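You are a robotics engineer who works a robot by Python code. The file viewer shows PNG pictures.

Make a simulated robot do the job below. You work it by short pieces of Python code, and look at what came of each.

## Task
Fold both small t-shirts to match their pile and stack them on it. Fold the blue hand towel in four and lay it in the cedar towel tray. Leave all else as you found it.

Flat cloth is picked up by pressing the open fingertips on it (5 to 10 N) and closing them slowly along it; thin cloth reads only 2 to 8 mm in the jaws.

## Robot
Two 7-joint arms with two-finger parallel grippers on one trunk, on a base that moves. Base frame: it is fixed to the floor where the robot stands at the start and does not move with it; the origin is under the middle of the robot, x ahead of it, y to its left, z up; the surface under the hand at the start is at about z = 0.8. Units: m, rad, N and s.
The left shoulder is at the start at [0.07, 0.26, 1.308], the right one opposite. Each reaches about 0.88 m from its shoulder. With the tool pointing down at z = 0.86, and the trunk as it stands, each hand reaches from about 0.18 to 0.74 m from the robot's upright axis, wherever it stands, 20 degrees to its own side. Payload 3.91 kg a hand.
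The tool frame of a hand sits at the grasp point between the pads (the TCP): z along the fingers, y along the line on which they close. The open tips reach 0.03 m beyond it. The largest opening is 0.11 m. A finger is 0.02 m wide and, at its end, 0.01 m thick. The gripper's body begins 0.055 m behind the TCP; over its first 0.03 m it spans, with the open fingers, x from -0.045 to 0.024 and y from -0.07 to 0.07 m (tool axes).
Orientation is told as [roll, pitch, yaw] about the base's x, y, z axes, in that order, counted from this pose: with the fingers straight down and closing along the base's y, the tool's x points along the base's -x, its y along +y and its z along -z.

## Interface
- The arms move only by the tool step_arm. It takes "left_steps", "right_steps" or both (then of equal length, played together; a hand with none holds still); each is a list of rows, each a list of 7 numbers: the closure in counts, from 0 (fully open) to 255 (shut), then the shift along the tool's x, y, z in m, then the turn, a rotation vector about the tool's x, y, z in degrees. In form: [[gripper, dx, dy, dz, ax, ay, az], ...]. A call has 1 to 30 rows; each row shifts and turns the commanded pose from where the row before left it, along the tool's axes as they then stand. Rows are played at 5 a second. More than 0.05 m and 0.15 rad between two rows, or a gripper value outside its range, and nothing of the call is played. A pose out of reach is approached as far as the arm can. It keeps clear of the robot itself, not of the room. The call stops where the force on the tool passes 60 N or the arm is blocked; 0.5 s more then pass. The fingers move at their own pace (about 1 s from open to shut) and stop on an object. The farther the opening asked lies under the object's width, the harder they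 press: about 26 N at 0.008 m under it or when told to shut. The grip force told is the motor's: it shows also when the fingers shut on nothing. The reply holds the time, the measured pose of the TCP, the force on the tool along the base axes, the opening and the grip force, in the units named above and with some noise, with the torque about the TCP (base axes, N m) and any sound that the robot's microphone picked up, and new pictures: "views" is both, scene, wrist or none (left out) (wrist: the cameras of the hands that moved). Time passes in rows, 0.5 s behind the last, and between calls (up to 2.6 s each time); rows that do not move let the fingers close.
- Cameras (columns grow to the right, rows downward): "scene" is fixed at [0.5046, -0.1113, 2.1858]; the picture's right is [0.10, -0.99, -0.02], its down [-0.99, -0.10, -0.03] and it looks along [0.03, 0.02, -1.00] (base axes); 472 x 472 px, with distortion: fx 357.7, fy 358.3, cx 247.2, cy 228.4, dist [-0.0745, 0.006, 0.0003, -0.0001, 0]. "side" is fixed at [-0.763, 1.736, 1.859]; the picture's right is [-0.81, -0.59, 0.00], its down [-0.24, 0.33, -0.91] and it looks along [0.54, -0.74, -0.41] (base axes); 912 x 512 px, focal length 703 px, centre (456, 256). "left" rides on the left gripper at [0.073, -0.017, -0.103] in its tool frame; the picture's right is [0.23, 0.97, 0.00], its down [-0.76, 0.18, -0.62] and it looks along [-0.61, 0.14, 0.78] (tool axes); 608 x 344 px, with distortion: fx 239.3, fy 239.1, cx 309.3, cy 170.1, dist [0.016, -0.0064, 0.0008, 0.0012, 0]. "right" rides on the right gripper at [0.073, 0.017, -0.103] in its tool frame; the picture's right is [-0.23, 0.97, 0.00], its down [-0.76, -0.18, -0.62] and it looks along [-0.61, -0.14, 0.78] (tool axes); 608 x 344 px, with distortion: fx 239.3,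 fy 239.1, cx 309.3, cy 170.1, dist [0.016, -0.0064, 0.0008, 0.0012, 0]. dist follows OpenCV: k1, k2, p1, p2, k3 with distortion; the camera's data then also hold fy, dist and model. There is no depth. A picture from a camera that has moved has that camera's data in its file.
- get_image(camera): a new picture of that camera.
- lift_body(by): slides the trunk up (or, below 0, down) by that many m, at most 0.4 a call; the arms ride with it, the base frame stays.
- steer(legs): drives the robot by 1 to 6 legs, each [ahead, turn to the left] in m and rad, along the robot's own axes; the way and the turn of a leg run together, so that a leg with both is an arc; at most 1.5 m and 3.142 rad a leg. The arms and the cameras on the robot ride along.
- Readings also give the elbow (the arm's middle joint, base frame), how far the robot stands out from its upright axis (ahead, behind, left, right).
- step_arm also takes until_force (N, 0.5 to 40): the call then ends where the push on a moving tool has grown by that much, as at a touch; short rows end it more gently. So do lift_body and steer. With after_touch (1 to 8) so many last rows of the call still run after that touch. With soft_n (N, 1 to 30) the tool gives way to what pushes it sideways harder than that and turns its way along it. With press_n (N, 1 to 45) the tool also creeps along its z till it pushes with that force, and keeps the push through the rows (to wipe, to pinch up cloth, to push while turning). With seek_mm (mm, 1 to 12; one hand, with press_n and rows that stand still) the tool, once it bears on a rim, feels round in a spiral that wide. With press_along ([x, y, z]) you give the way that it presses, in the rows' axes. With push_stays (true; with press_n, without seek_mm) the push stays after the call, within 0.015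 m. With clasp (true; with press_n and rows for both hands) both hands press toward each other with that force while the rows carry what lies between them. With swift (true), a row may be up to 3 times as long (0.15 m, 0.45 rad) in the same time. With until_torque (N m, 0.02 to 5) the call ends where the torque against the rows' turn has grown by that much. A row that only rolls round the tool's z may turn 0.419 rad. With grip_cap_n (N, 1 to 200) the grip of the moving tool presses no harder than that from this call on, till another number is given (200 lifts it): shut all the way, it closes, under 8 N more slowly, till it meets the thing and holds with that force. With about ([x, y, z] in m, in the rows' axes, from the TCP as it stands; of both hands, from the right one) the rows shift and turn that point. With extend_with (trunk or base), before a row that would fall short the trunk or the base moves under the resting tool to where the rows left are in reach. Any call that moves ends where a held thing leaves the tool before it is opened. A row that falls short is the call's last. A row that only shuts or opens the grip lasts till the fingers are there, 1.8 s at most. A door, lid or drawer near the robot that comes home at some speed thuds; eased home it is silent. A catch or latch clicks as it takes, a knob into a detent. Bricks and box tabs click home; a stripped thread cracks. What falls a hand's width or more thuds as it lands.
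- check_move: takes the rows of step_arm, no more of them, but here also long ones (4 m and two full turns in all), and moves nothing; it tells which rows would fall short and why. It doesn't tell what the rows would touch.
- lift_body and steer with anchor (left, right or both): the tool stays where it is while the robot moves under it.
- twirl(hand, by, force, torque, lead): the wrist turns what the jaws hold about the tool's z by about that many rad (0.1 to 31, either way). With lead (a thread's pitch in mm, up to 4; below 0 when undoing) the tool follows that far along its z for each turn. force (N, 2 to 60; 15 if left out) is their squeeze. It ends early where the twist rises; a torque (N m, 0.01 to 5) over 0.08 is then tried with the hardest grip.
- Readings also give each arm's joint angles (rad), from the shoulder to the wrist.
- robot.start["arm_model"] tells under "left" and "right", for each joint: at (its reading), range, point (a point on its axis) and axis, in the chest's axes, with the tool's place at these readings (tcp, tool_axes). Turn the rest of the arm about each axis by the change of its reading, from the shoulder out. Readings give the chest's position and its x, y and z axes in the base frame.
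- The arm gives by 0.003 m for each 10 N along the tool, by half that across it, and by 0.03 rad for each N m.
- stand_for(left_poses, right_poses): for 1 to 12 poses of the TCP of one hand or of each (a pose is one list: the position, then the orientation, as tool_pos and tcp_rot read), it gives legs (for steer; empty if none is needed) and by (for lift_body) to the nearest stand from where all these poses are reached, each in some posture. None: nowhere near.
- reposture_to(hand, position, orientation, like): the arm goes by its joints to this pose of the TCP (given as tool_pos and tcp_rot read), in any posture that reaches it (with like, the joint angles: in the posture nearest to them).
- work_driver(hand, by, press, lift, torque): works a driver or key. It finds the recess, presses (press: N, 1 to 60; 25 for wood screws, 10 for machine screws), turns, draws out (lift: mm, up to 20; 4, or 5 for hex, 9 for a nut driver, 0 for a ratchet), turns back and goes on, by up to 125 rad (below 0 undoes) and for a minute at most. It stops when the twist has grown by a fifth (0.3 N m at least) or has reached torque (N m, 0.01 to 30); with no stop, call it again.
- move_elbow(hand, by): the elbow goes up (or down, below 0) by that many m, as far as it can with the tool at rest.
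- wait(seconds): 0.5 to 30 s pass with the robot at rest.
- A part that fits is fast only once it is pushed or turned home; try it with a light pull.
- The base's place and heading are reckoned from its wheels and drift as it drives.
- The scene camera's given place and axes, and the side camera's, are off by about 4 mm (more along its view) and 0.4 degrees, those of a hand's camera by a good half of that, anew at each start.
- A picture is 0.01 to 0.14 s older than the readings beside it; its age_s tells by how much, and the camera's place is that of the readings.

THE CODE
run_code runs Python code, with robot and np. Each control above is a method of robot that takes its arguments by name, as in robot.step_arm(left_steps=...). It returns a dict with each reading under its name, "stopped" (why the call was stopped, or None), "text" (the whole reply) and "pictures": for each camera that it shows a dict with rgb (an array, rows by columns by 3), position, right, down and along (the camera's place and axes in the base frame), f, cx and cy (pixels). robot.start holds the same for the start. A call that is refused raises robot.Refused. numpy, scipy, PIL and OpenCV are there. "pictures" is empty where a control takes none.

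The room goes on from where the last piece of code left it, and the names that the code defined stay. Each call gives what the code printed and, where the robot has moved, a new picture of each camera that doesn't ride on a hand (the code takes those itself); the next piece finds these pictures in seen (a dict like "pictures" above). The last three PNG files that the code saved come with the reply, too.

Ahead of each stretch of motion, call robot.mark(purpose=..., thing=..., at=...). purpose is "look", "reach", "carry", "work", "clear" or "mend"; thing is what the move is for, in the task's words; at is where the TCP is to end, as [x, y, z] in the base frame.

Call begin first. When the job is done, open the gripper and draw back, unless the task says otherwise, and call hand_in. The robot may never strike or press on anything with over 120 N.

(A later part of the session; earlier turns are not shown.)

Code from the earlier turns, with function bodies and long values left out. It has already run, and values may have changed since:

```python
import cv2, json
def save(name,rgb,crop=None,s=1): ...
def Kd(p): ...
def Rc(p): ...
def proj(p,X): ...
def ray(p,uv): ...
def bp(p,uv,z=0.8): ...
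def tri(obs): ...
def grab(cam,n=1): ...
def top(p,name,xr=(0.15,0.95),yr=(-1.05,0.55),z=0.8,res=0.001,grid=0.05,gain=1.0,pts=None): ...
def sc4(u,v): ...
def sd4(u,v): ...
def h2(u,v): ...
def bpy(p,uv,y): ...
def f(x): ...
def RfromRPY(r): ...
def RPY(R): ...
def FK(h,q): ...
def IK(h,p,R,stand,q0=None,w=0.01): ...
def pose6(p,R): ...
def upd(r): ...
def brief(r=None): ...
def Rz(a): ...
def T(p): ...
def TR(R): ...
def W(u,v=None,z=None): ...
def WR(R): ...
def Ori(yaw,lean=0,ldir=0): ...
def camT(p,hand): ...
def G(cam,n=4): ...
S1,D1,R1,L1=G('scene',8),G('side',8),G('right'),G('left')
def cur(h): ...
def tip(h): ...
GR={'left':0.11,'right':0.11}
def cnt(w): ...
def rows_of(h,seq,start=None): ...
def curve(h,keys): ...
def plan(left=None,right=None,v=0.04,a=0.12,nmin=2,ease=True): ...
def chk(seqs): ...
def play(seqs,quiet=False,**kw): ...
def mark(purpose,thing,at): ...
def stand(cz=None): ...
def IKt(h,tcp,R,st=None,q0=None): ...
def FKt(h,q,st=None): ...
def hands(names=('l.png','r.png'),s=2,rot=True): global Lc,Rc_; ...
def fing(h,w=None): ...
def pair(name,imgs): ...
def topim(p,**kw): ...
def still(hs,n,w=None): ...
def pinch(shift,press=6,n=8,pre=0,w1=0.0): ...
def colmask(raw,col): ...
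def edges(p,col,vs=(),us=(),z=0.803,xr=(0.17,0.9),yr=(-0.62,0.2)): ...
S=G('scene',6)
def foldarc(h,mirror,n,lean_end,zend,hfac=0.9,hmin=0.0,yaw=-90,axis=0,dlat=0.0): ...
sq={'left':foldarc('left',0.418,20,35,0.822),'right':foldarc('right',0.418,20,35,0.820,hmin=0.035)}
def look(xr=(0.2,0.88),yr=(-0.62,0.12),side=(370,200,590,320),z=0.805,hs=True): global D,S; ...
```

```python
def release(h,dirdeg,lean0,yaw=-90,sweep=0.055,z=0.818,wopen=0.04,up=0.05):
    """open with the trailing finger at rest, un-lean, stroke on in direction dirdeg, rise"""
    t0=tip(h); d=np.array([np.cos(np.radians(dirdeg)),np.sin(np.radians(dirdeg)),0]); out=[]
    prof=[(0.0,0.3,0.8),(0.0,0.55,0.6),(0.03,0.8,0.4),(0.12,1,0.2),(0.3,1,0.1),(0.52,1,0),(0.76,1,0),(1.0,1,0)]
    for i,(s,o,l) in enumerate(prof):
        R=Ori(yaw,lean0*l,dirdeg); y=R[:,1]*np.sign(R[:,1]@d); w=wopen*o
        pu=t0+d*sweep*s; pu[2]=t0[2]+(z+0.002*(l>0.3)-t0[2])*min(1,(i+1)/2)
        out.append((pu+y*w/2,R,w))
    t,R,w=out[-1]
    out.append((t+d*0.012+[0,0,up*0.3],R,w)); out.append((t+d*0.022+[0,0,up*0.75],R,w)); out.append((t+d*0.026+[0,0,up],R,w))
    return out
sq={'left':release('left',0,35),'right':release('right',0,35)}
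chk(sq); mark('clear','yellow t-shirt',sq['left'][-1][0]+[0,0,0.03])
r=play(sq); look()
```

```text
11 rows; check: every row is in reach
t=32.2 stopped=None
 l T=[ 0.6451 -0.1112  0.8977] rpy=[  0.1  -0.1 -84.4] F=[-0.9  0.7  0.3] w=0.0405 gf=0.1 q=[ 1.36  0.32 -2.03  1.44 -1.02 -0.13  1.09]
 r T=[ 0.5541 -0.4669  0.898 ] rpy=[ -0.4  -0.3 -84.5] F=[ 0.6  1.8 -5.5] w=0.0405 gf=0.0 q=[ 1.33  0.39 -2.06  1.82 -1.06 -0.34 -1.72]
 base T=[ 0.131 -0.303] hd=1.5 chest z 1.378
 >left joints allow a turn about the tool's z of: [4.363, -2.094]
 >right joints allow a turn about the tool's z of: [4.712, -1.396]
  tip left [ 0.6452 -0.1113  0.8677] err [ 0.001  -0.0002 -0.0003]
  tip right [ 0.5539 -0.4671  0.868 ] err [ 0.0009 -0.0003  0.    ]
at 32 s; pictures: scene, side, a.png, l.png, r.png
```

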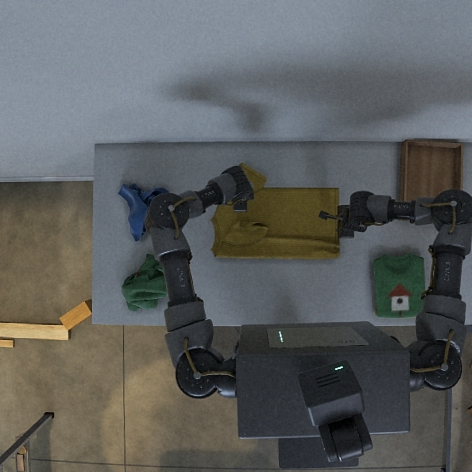

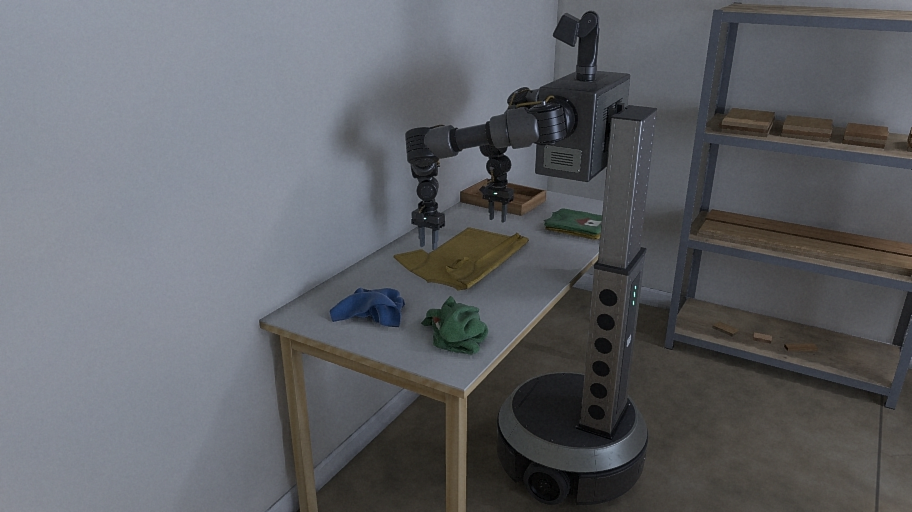

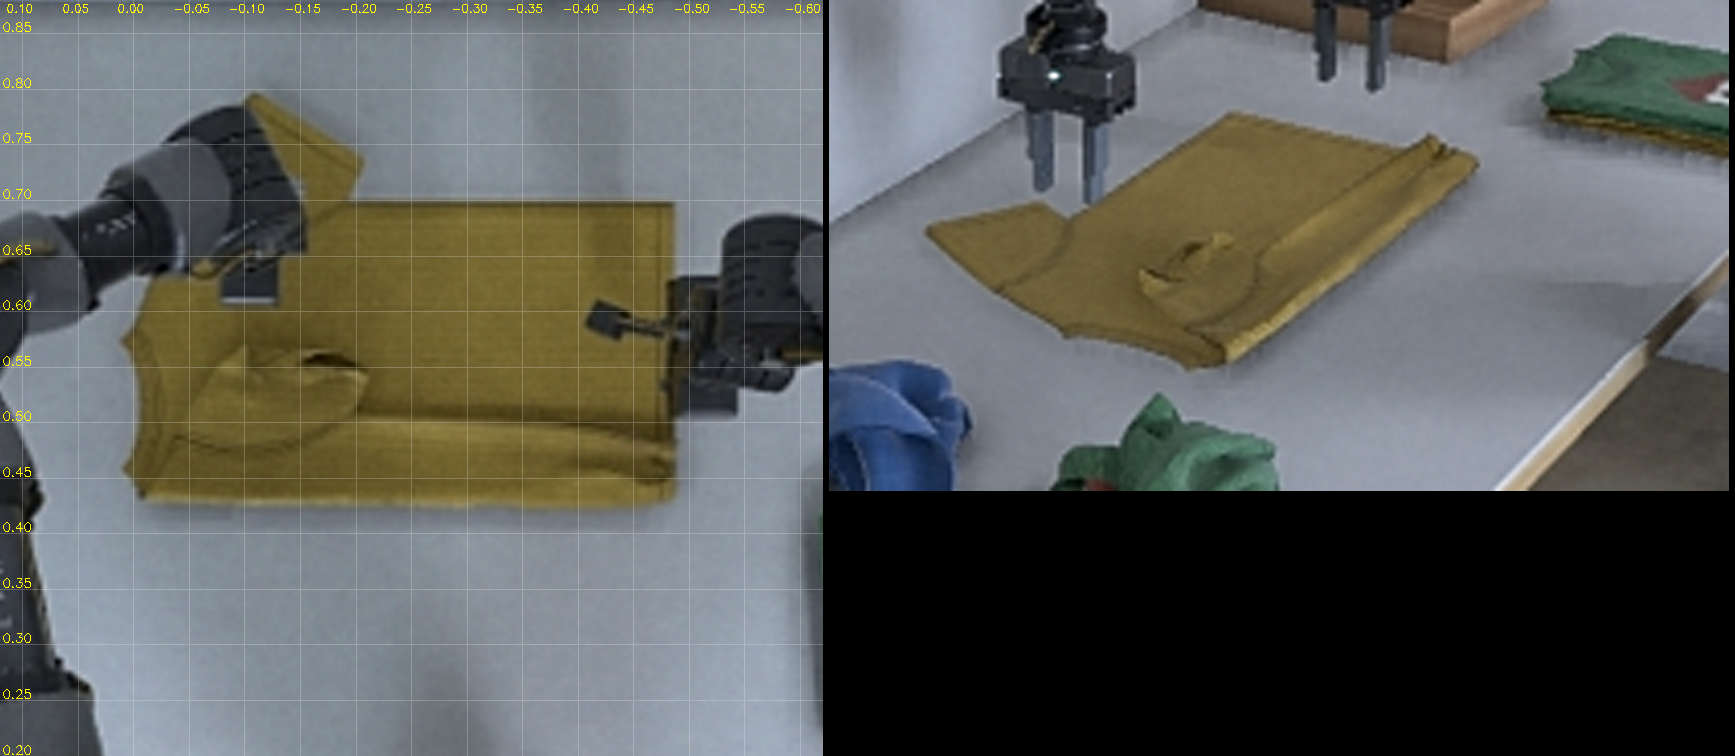

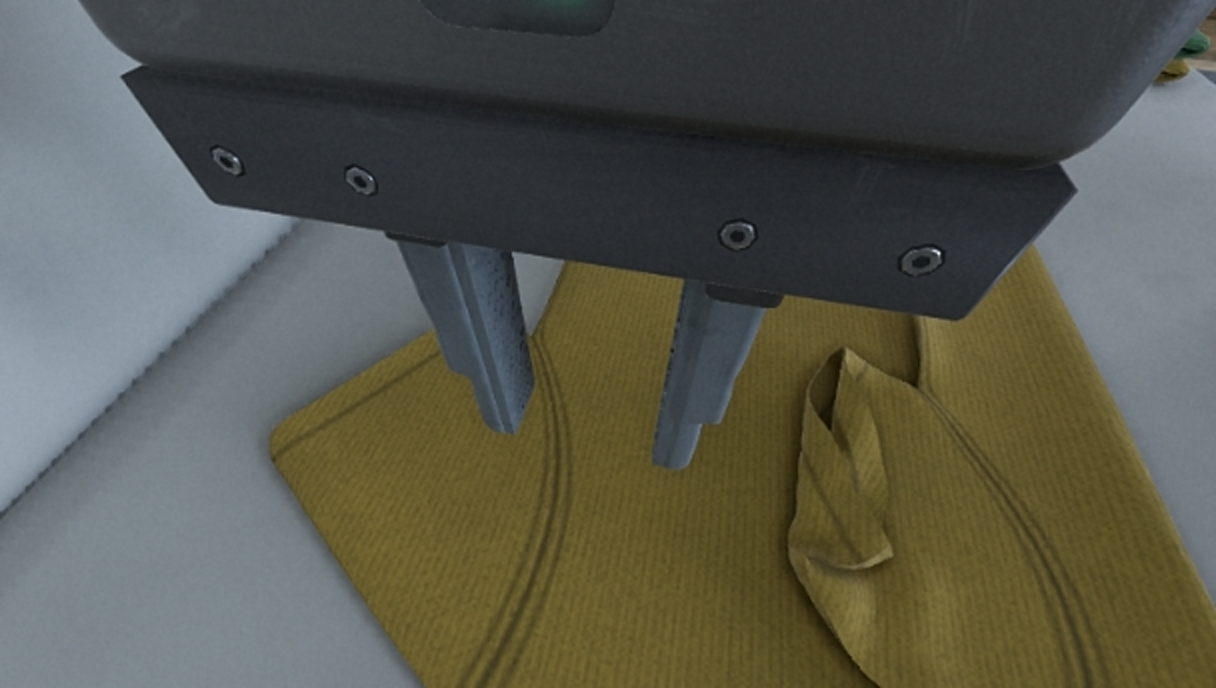

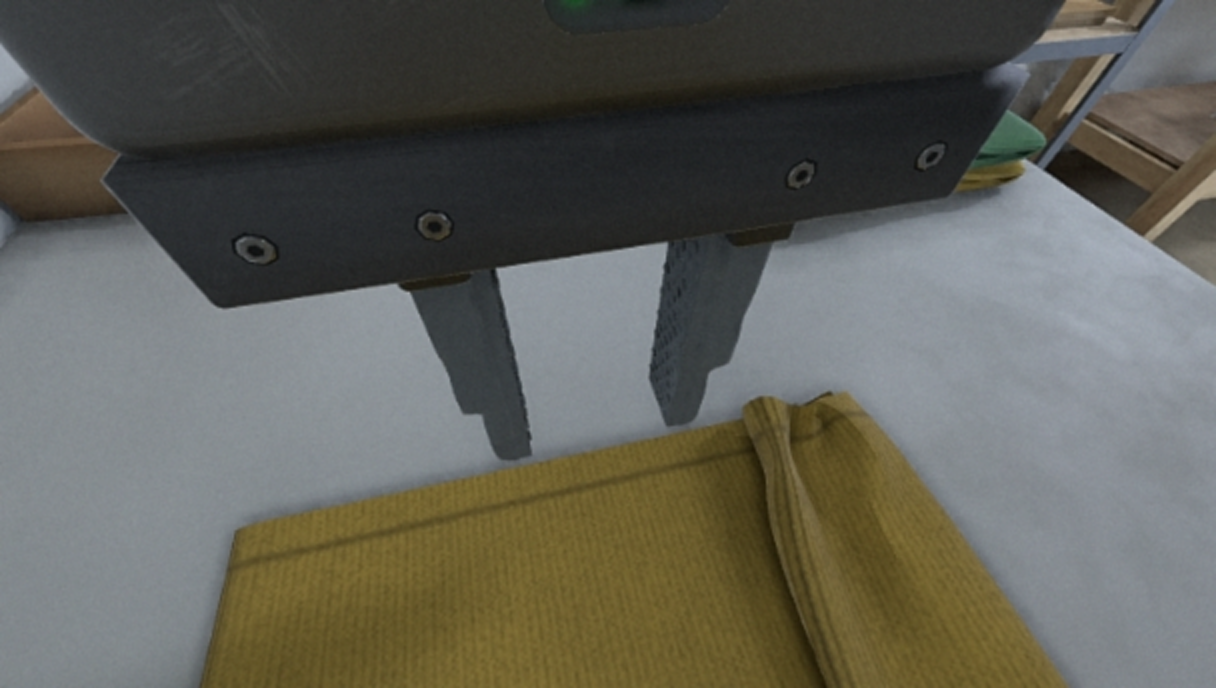

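```python
O=Ori(-90)
mark('work','yellow t-shirt',(0.62,-0.12,0.84))
sq=plan(left=[((0.53,-0.118,0.855),O,0.0),((0.505,-0.118,0.825),O,0.0),((0.515,-0.118,0.8105),O,0.0)],
        right=[((0.46,-0.462,0.85),O,0.0),((0.443,-0.462,0.825),O,0.0),((0.45,-0.462,0.8115),O,0.0)],v=0.035)
for h,u0,u1,v,z0,z1 in (('left',0.515,0.615,-0.118,0.8105,0.809),('right',0.45,0.525,-0.462,0.8115,0.809)):
    for s in np.linspace(0,1,9)[1:]: sq[h].append((np.array([u0+(u1-u0)*s,v,z0+(z1-z0)*min(1,2*s)]),O,0.0))
for h,p in (('left',[(0.635,-0.117,0.818,0.01),(0.665,-0.116,0.832,0.025),(0.70,-0.115,0.838,0.035),(0.73,-0.114,0.835,0.035),(0.75,-0.113,0.827,0.035),(0.757,-0.113,0.82,0.035)]),
            ('right',[(0.545,-0.462,0.818,0.01),(0.575,-0.463,0.832,0.025),(0.61,-0.464,0.838,0.035),(0.64,-0.465,0.835,0.035),(0.66,-0.466,0.827,0.035),(0.668,-0.467,0.82,0.035)])):
    for x in p: sq[h].append((np.array(x[:3]),O,x[3]))
chk(sq)
```

```text
21 rows; check: every row is in reach
at 32 s; pictures: scene, side
```

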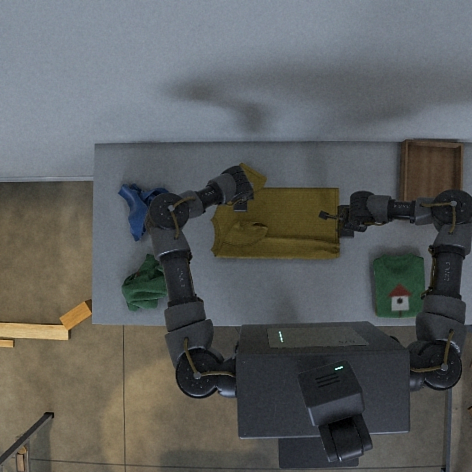

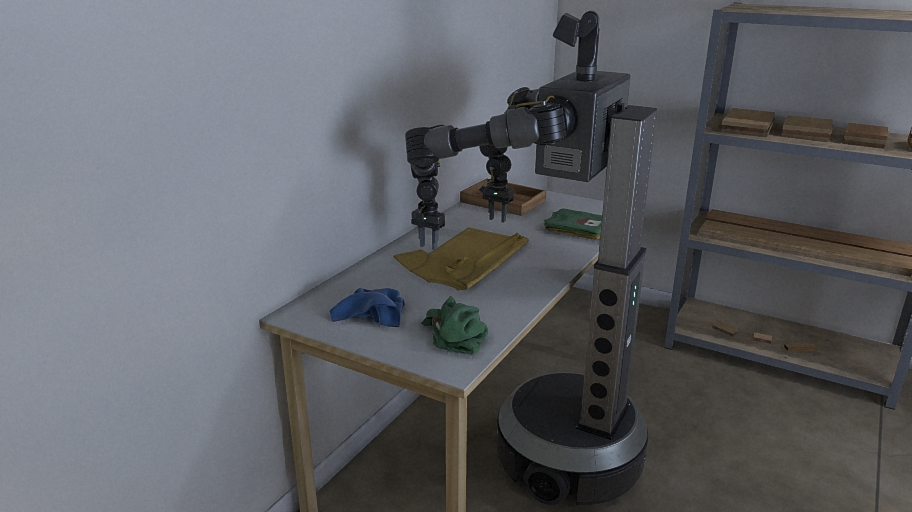

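```python
r=play(sq); look()
pair('r.png',[topim(Lc,xr=(0.55,0.83),yr=(-0.25,0.0),res=0.0004,z=0.804,pts=fing('left')),topim(Rc_,xr=(0.47,0.75),yr=(-0.58,-0.33),res=0.0004,z=0.804,pts=fing('right'))])
```

```text
t=37.0 stopped=None
 l T=[ 0.7563 -0.1137  0.849 ] rpy=[ -0.2   0.2 -84.4] F=[-1.   0.3  0.4] w=0.0349 gf=0.0 q=[ 1.21 -0.08 -2.27  0.39 -0.93  0.42  0.7 ]
 r T=[ 0.6683 -0.4663  0.8494] rpy=[  0.1   0.1 -84.2] F=[ 0.7  1.5 -5.5] w=0.0349 gf=0.1 q=[ 1.28  0.26 -2.08  1.24 -0.94 -0.09 -2.1 ]
 base T=[ 0.131 -0.303] hd=1.5 chest z 1.377
 >left joints allow a turn about the tool's z of: [4.014, -2.269]
 >right joints allow a turn about the tool's z of: [5.585, -1.222]
  tip left [ 0.7562 -0.1136  0.819 ] err [-0.0008 -0.0006 -0.001 ]
  tip right [ 0.6684 -0.4662  0.8194] err [ 0.0004  0.0008 -0.0006]
at 37 s; pictures: scene, side, a.png, l.png, r.png
```

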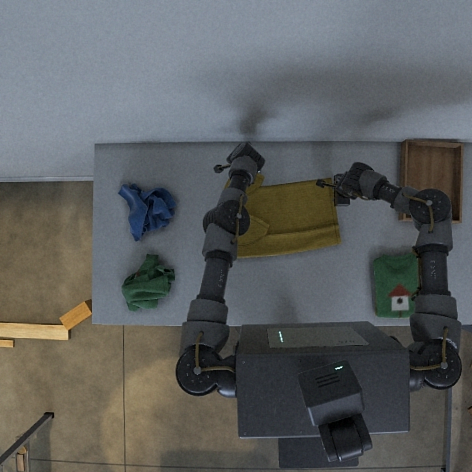

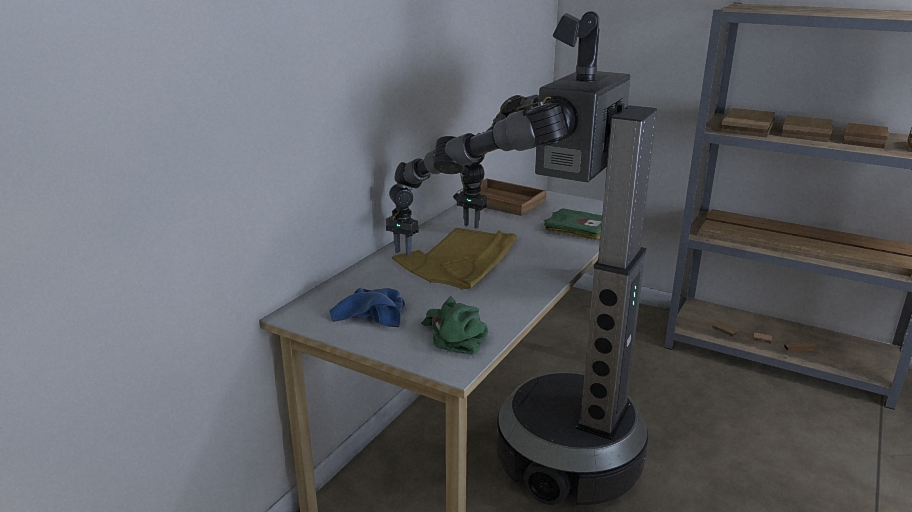

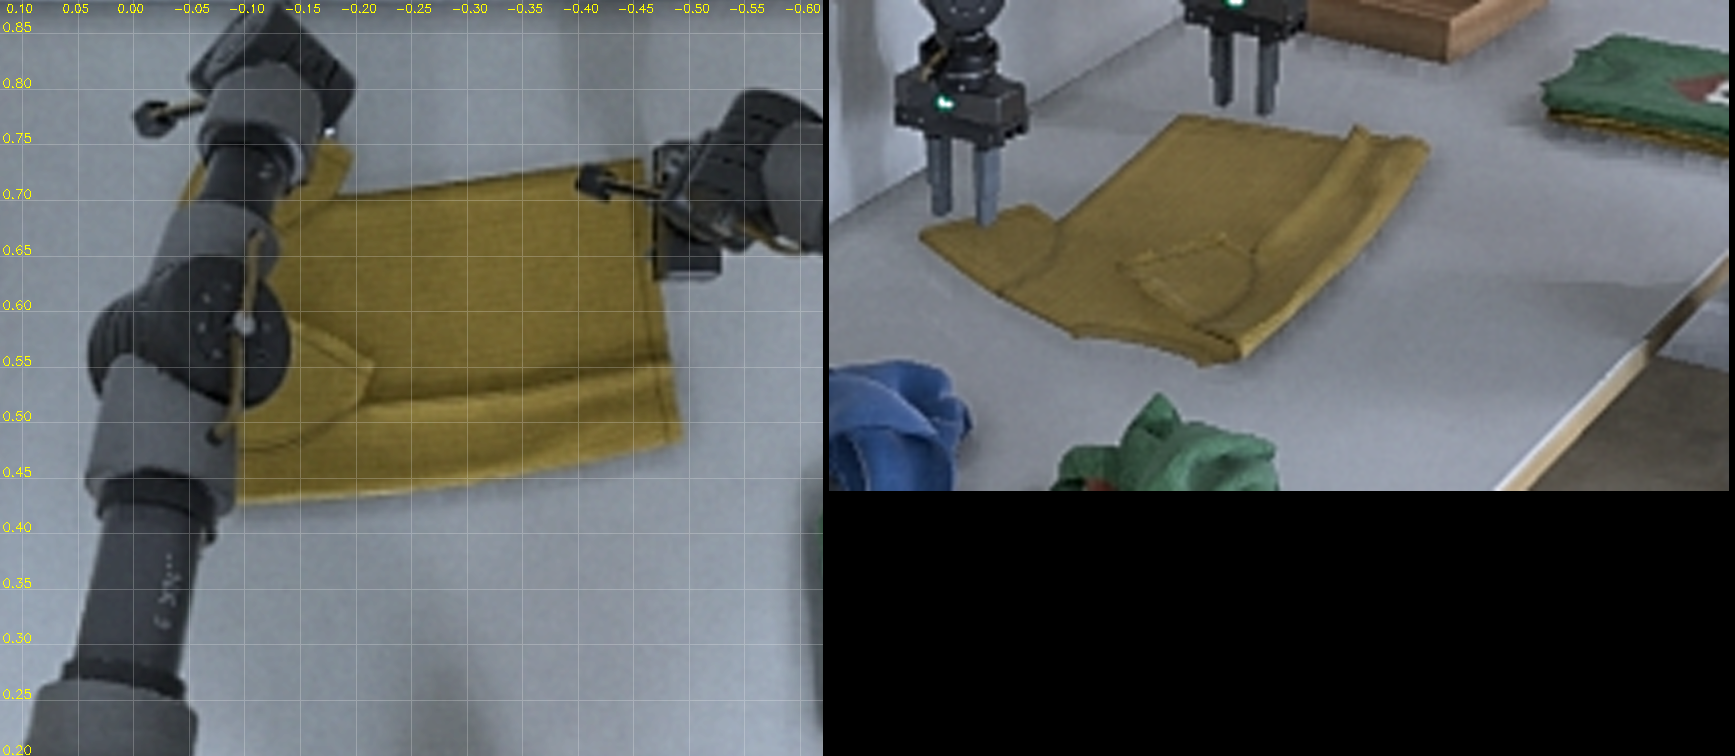

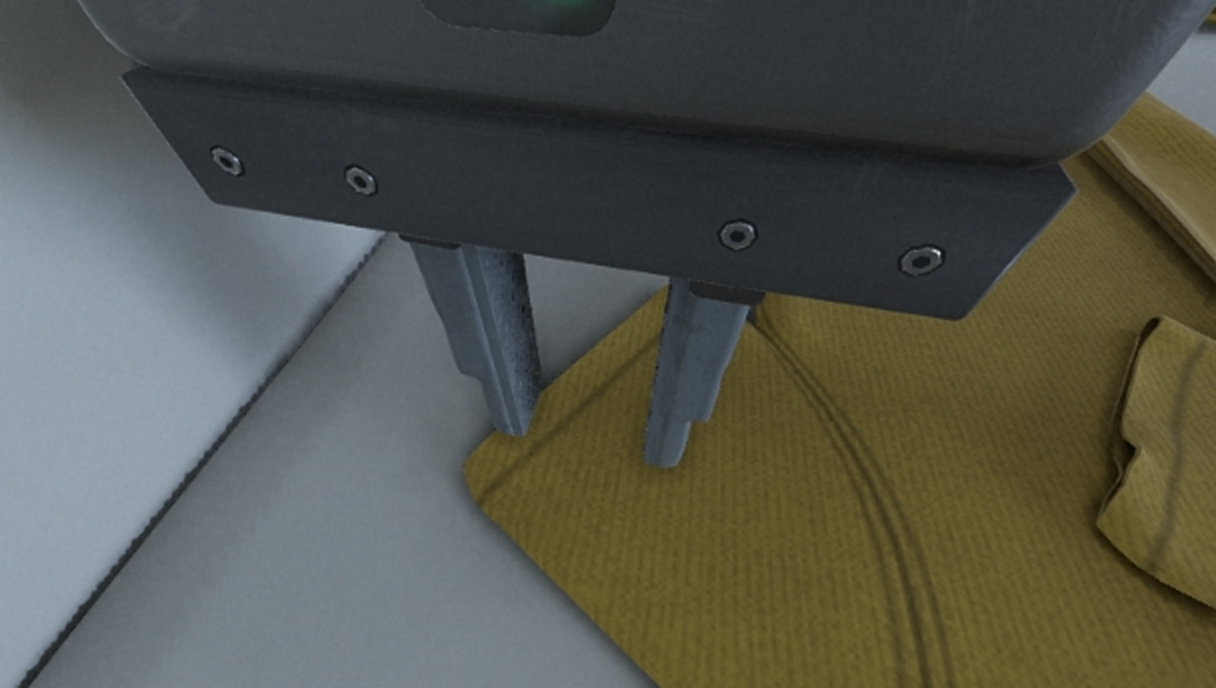

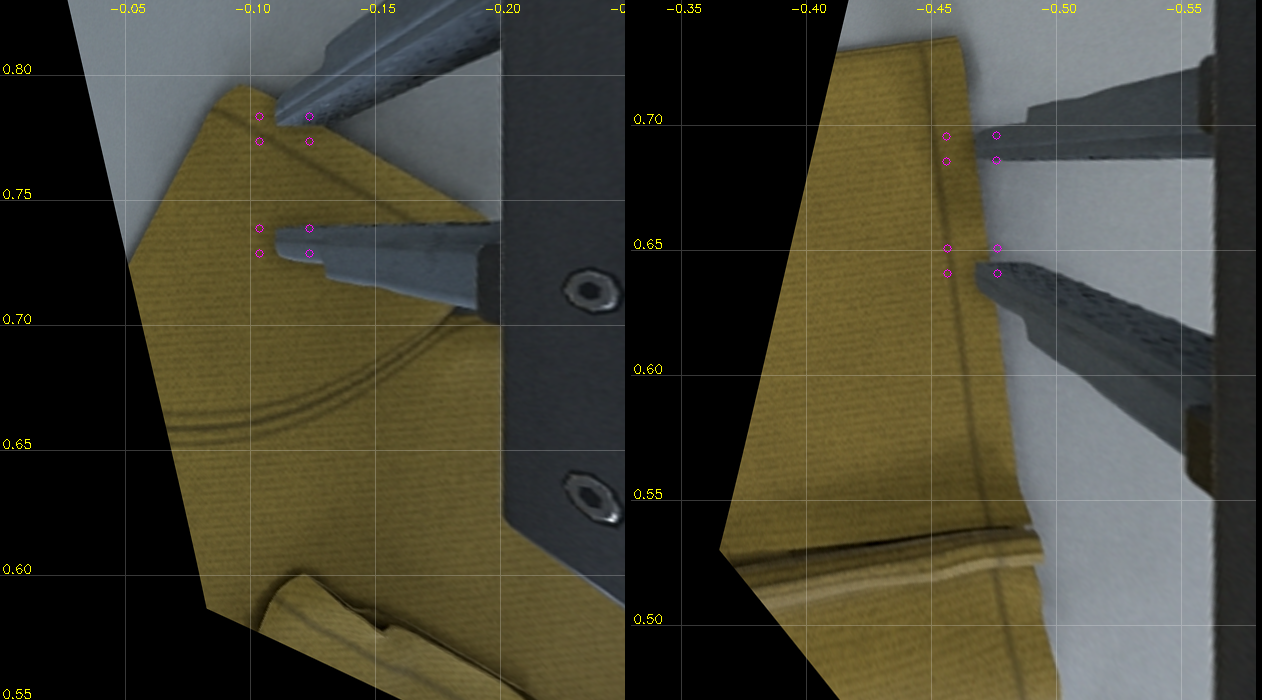

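```python
def sd(x,y,side=(370,200,590,320),x0=829):
    k=min(5,900/(side[2]-side[0])); return ((x-x0+.5)/k-.5+side[0],(y+.5)/k-.5+side[1])
for n,q in dict(colF=(1075,337),colN=(1200,364),foldN=(1242,358),shF=(1001,296),tipF=(919,236),hemF=(1180,116),hemN=(1430,147)).items(): print(n,bp(D,sd(*q),0.804).round(3))
def down(keys,n_still=0):
    """last bit of the approach, ends 5 mm over the cloth"""
    return play(plan(**keys,v=0.02,a=0.08),quiet=True)
mark('reach','yellow t-shirt',(0.761,-0.104,0.832))
sq=plan(left=[((0.760,-0.104,0.807),Ori(-86),0.032)],right=[((0.7096,-0.443,0.807),Ori(-83),0.032)],v=0.02); c=chk(sq)
r=play(sq)
```

```text
colF [0.564 0.008 0.804]
colN [ 0.45  -0.002  0.804]
foldN [ 0.426 -0.028  0.804]
shF [ 0.66  -0.027  0.804]
tipF [ 0.792 -0.094  0.804]
hemF [ 0.735 -0.457  0.804]
hemN [ 0.489 -0.509  0.804]
4 rows; check: every row is in reach
t=38.6 stopped=None
 l T=[ 0.7599 -0.1033  0.837 ] rpy=[  0.1  -0.2 -80. ] F=[-1.   0.   0.1] w=0.0319 gf=0.0 q=[ 1.16 -0.1  -2.41  0.28 -0.85  0.55  0.83]
 r T=[ 0.7093 -0.4437  0.837 ] rpy=[ -0.2   0.1 -77.1] F=[ 0.8  1.6 -5. ] w=0.0320 gf=0.1 q=[ 1.26  0.11 -2.14  0.92 -0.91  0.09 -2.31]
 base T=[ 0.131 -0.303] hd=1.5 chest z 1.377
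 >left joints allow a turn about the tool's z of: [4.014, -2.094]
 >right joints allow a turn about the tool's z of: [6.283, -0.873]
  tip left [ 0.76   -0.1034  0.807 ] err [-0.      0.0006  0.    ]
  tip right [ 0.7092 -0.4437  0.807 ] err [-0.0004 -0.0007  0.    ]
at 39 s; pictures: scene, side
```

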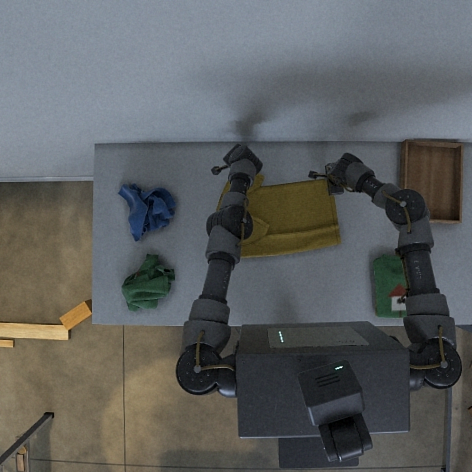

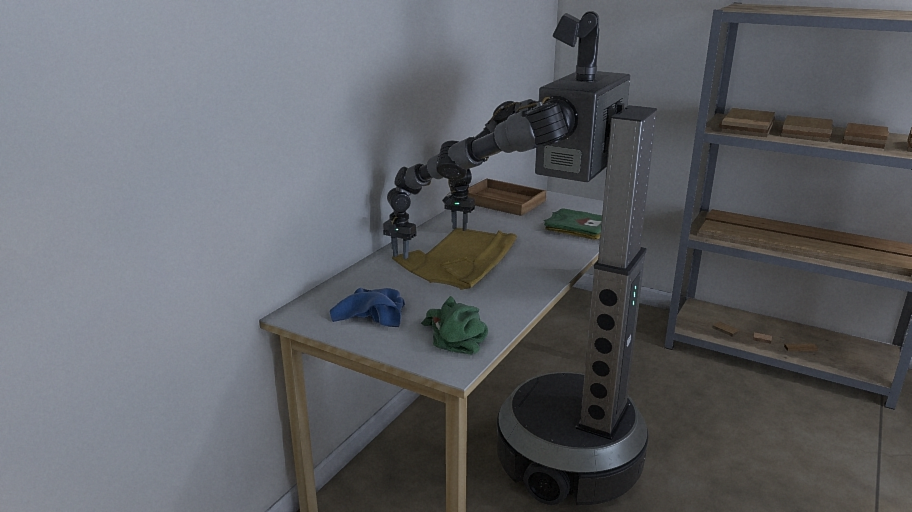

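```python
def dirv(deg): return np.array([np.cos(np.radians(deg)),np.sin(np.radians(deg)),0])
r=pinch({'left':-0.016*dirv(4),'right':-0.016*dirv(7)},pre=6,n=7)
look()
```

```text
t=41.7 stopped=None
 l T=[ 0.7454 -0.1044  0.8323] rpy=[  0.1  -0.3 -80. ] F=[0.2 0.6 7.7] w=0.0041 gf=5.0 q=[ 1.16 -0.04 -2.12  0.36 -0.97  0.3   0.66]
 r T=[ 0.6946 -0.445   0.8324] rpy=[  0.1  -0.1 -77.2] F=[2.3 2.5 3. ] w=0.0040 gf=26.3 q=[ 1.25  0.14 -2.13  1.   -0.9   0.03 -2.27]
 base T=[ 0.131 -0.303] hd=1.5 chest z 1.377
 >left joints allow a turn about the tool's z of: [4.014, -2.443]
 >right joints allow a turn about the tool's z of: [6.283, -1.047]
[array([ 0.7455, -0.1046,  0.8023]), array([ 0.6947, -0.445 ,  0.8024])]
at 42 s; pictures: scene, side, a.png, l.png, r.png
```

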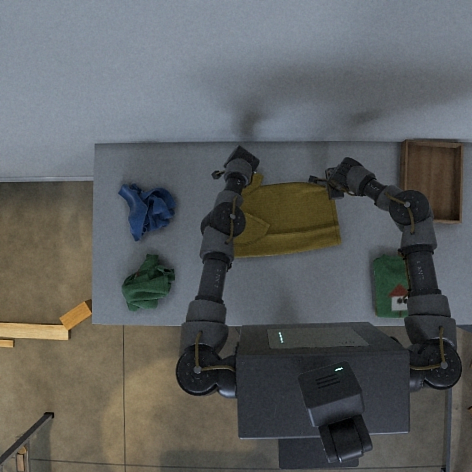

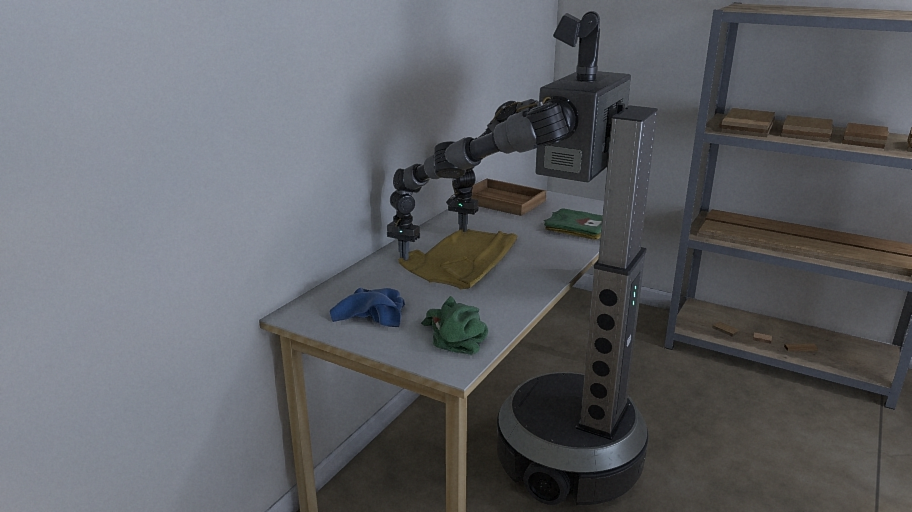

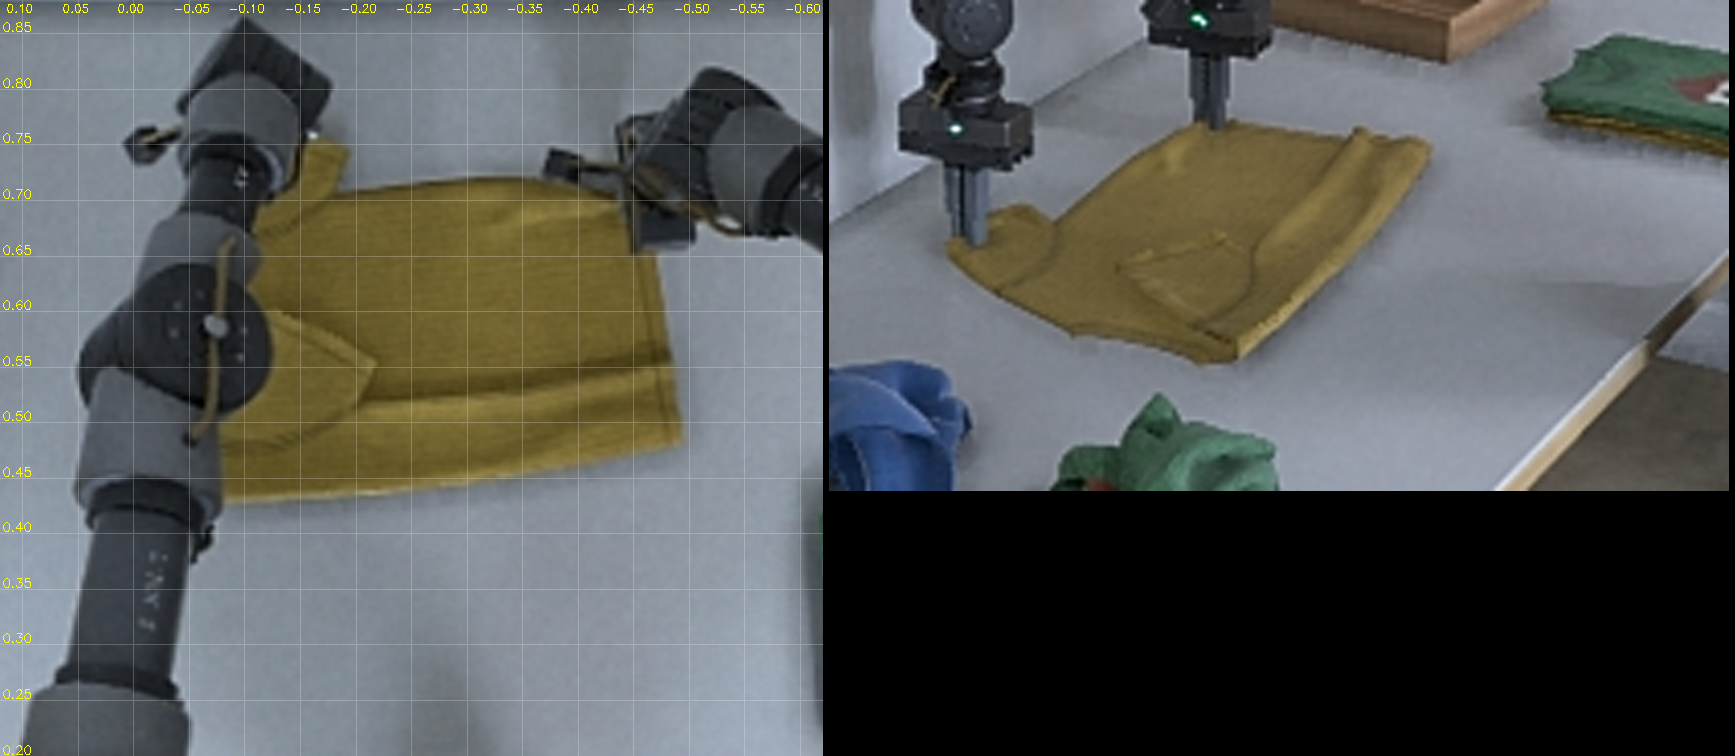

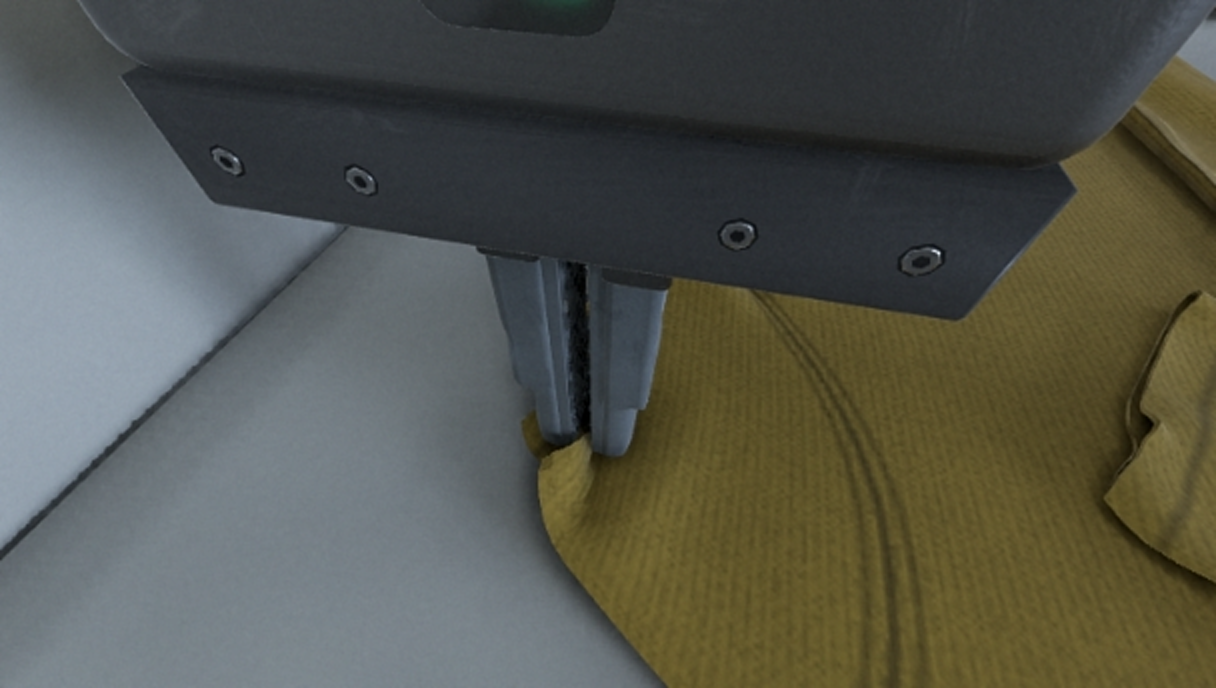

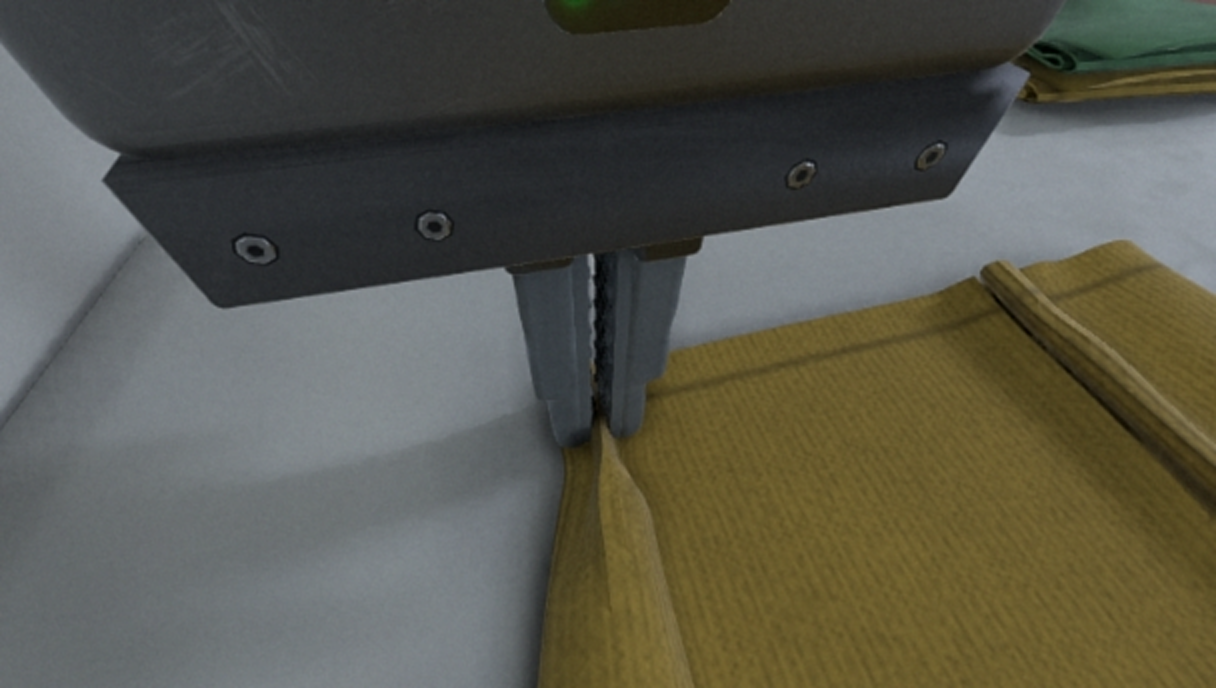

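```python
def foldarc(h,pt,ddeg,n,lean_end,zend,yaw,hfac=0.9,hmin=0.0,lat=0.0,lean0=0.0,yaw0=None):
    """mirror the grip about the line through pt, moving in direction ddeg"""
    t0=tip(h); e=dirv(ddeg); d=(np.r_[pt,0]-t0)@e; out=[]; l_=dirv(ddeg+90)
    yaw0=yaw if yaw0 is None else yaw0
    for i in range(1,n+1):
        s=i/n; ph=np.pi*(0.5*s+0.5*(3*s*s-2*s**3)); x=-np.cos(ph)
        t=t0+e*d*(1+x)+l_*lat*(1+x)/2; H=max(hfac*d,hmin)
        t[2]=t0[2]+H*max(0,1-abs(x)**1.6)**0.9+(zend-t0[2])*(x+1)/2+0.003*max(0,np.sin(ph))**.5*(s<1)
        out.append((t,Ori(yaw0+(yaw-yaw0)*s,lean0+(lean_end-lean0)*np.clip((s-0.2)/0.75,0,1),ddeg),0.0))
    return out
sq={'left':foldarc('left',(0.617,-0.01),185.6,18,35,0.826,-84.4,yaw0=-86),'right':foldarc('right',(0.617,-0.01),185.6,18,35,0.822,-84.4,hmin=0.035,yaw0=-83)}
chk(sq); mark('work','yellow t-shirt',sq['left'][-1][0]+[-0.017,0,0.025])
r=play(sq); look()
```

```text
18 rows; check: every row is in reach
t=46.0 stopped=None
 l T=[ 0.4899 -0.1286  0.8488] rpy=[ 34.8   0.2 -79. ] F=[-0.7  0.5  0.9] w=0.0040 gf=3.8 q=[ 1.09  0.08 -2.38  1.92 -1.47 -1.26  2.35]
 r T=[ 0.6069 -0.4532  0.8427] rpy=[ 34.7   0.  -78.7] F=[ 0.4  2.4 -3.4] w=0.0038 gf=26.0 q=[ 1.14  0.42 -2.21  1.76 -0.38 -1.06 -2.27]
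 base T=[ 0.131 -0.303] hd=1.5 chest z 1.378
 >left joints allow a turn about the tool's z of: [5.411, -3.84]
 >right joints allow a turn about the tool's z of: [5.585, -1.047]
  tip left [ 0.507  -0.1269  0.8242] err [-0.0024  0.0008 -0.0018]
  tip right [ 0.6239 -0.4515  0.818 ] err [-0.0014  0.0003 -0.004 ]
at 46 s; pictures: scene, side, a.png, l.png, r.png
```

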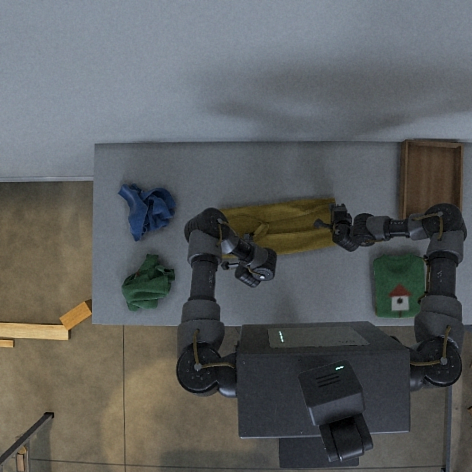

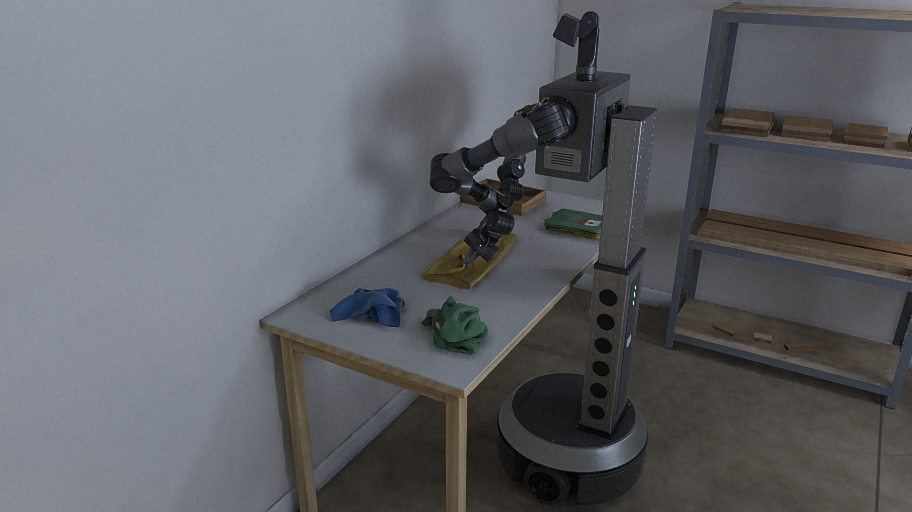

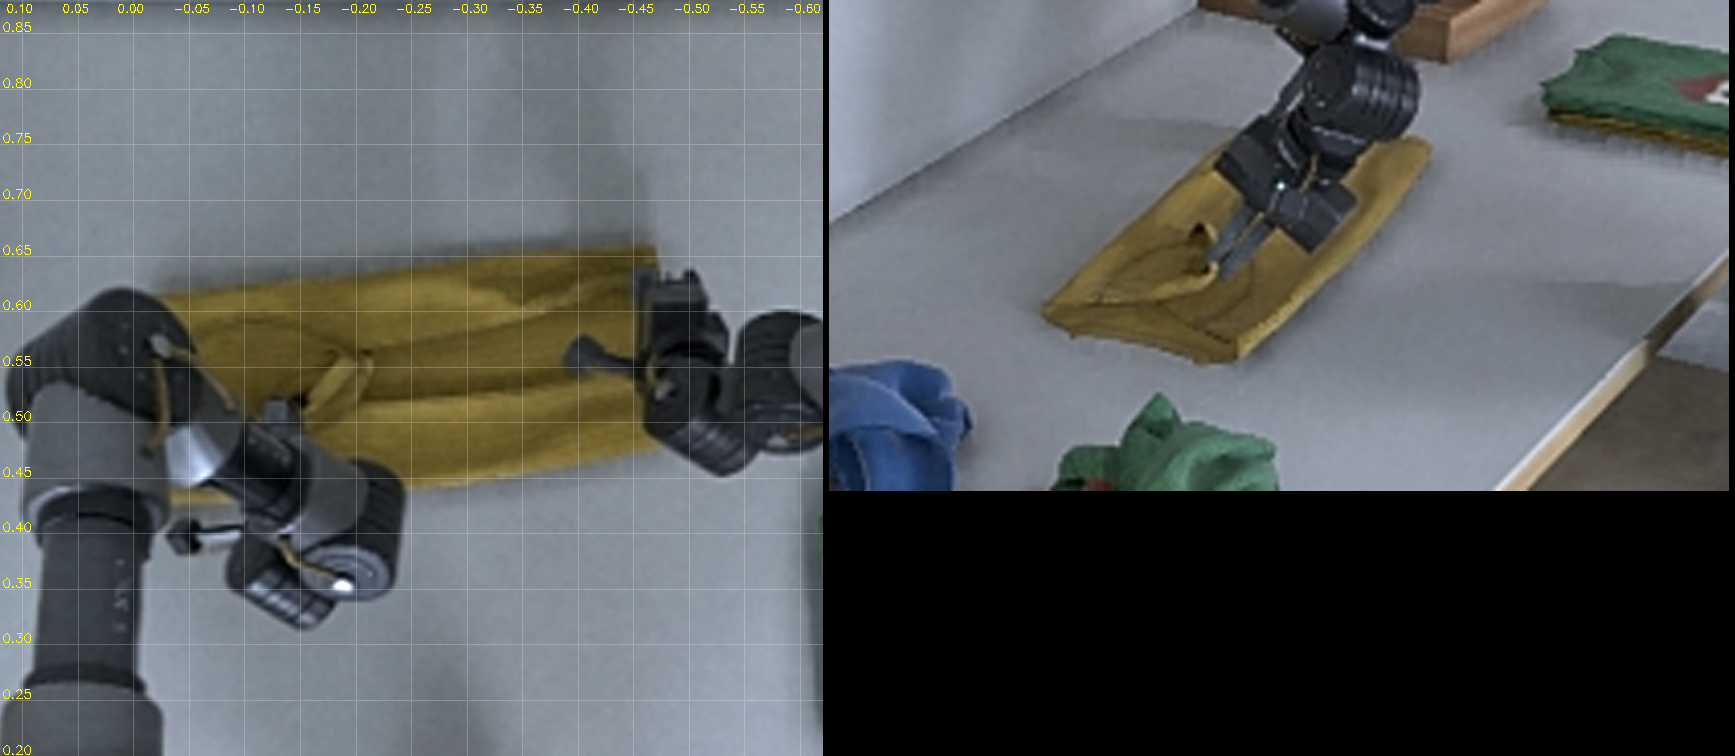

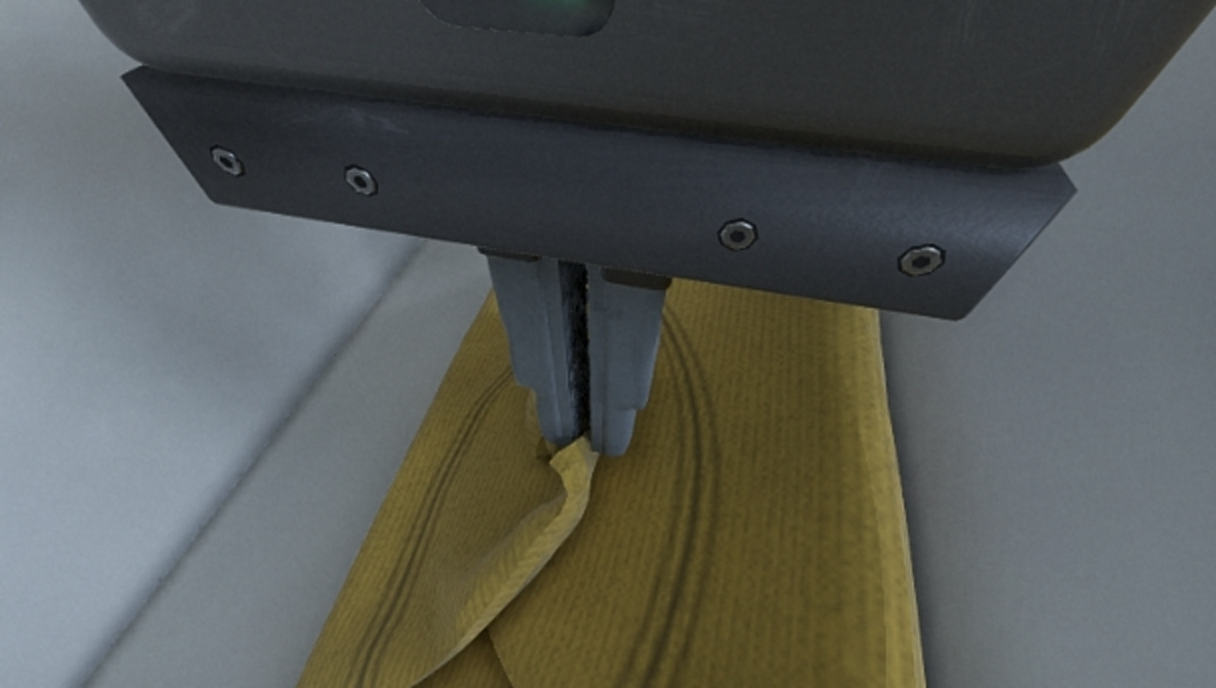

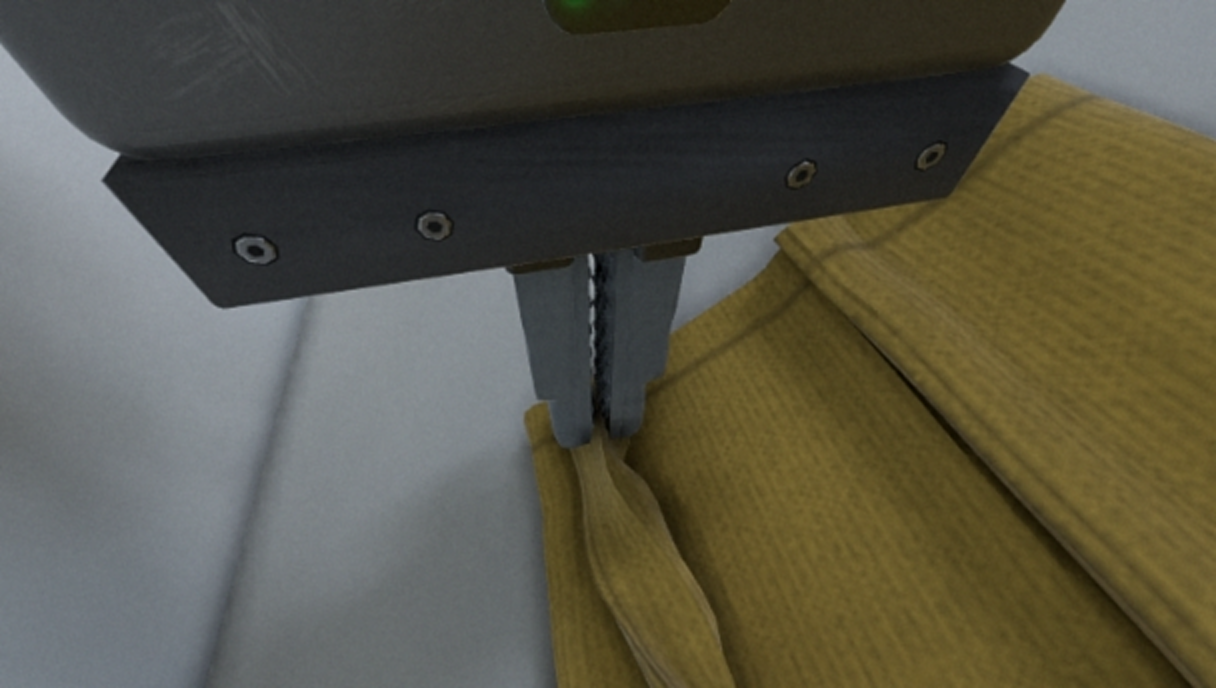

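```python
def release(h,dirdeg,lean0,yaw=-90,sweep=0.055,z=0.815,wopen=0.024,up=0.06,wend=0.04,back=-12):
    t0=tip(h); d=dirv(dirdeg); out=[]
    prof=[(0.0,0.5,0.75),(0.0,0.85,0.5),(0.03,1,0.28),(0.14,1,0.08),(0.33,1,-0.3),(0.56,1,-0.7),(0.8,1,-1),(1.0,1,-1)]
    for i,(s,o,l) in enumerate(prof):
        R=Ori(yaw,lean0*l if l>0 else -back*l,dirdeg); y=R[:,1]*np.sign(R[:,1]@d); w=wopen*o
        pu=t0+d*sweep*s; pu[2]=max(z,min(t0[2],z+0.002-y[2]*(w+0.008))) if l>0.1 else z
        out.append((pu+y*w/2,R,w))
    t,R,w=out[-1]
    for a,b,l in((0.004,0.25,0.7),(0.005,0.7,0.3),(0.005,1,0)): out.append((t+d*a+[0,0,up*b],Ori(yaw,back*l,dirdeg),w+(wend-w)*b))
    return out
sq={'left':release('left',185.6,35,-84.4,sweep=0.055,z=0.816,up=0.07),'right':release('right',185.6,35,-84.4,sweep=0.042,z=0.814,up=0.07)}
chk(sq); mark('clear','yellow t-shirt',sq['left'][-1][0]+[0,0,0.03])
r=play(sq); look()
```

```text
11 rows; check: every row is in reach
Traceback (most recent call last):
  File "code23", line 14, in <module>
    r=play(sq); look()
  File "code8", line 57, in play
    r=upd(robot.step_arm(**{h+'_steps':x[b[i]:b[i+1]] for h,x in rw.items()},**kw))
          ~~~~~~~~~~~~~~^^^^^^^^^^^^^^^^^^^^^^^^^^^^^^^^^^^^^^^^^^^^^^^^^^^^^^^^^^
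Refused: row 2 steps farther than a row can; nothing moved
at 46 s; pictures: scene, side
```

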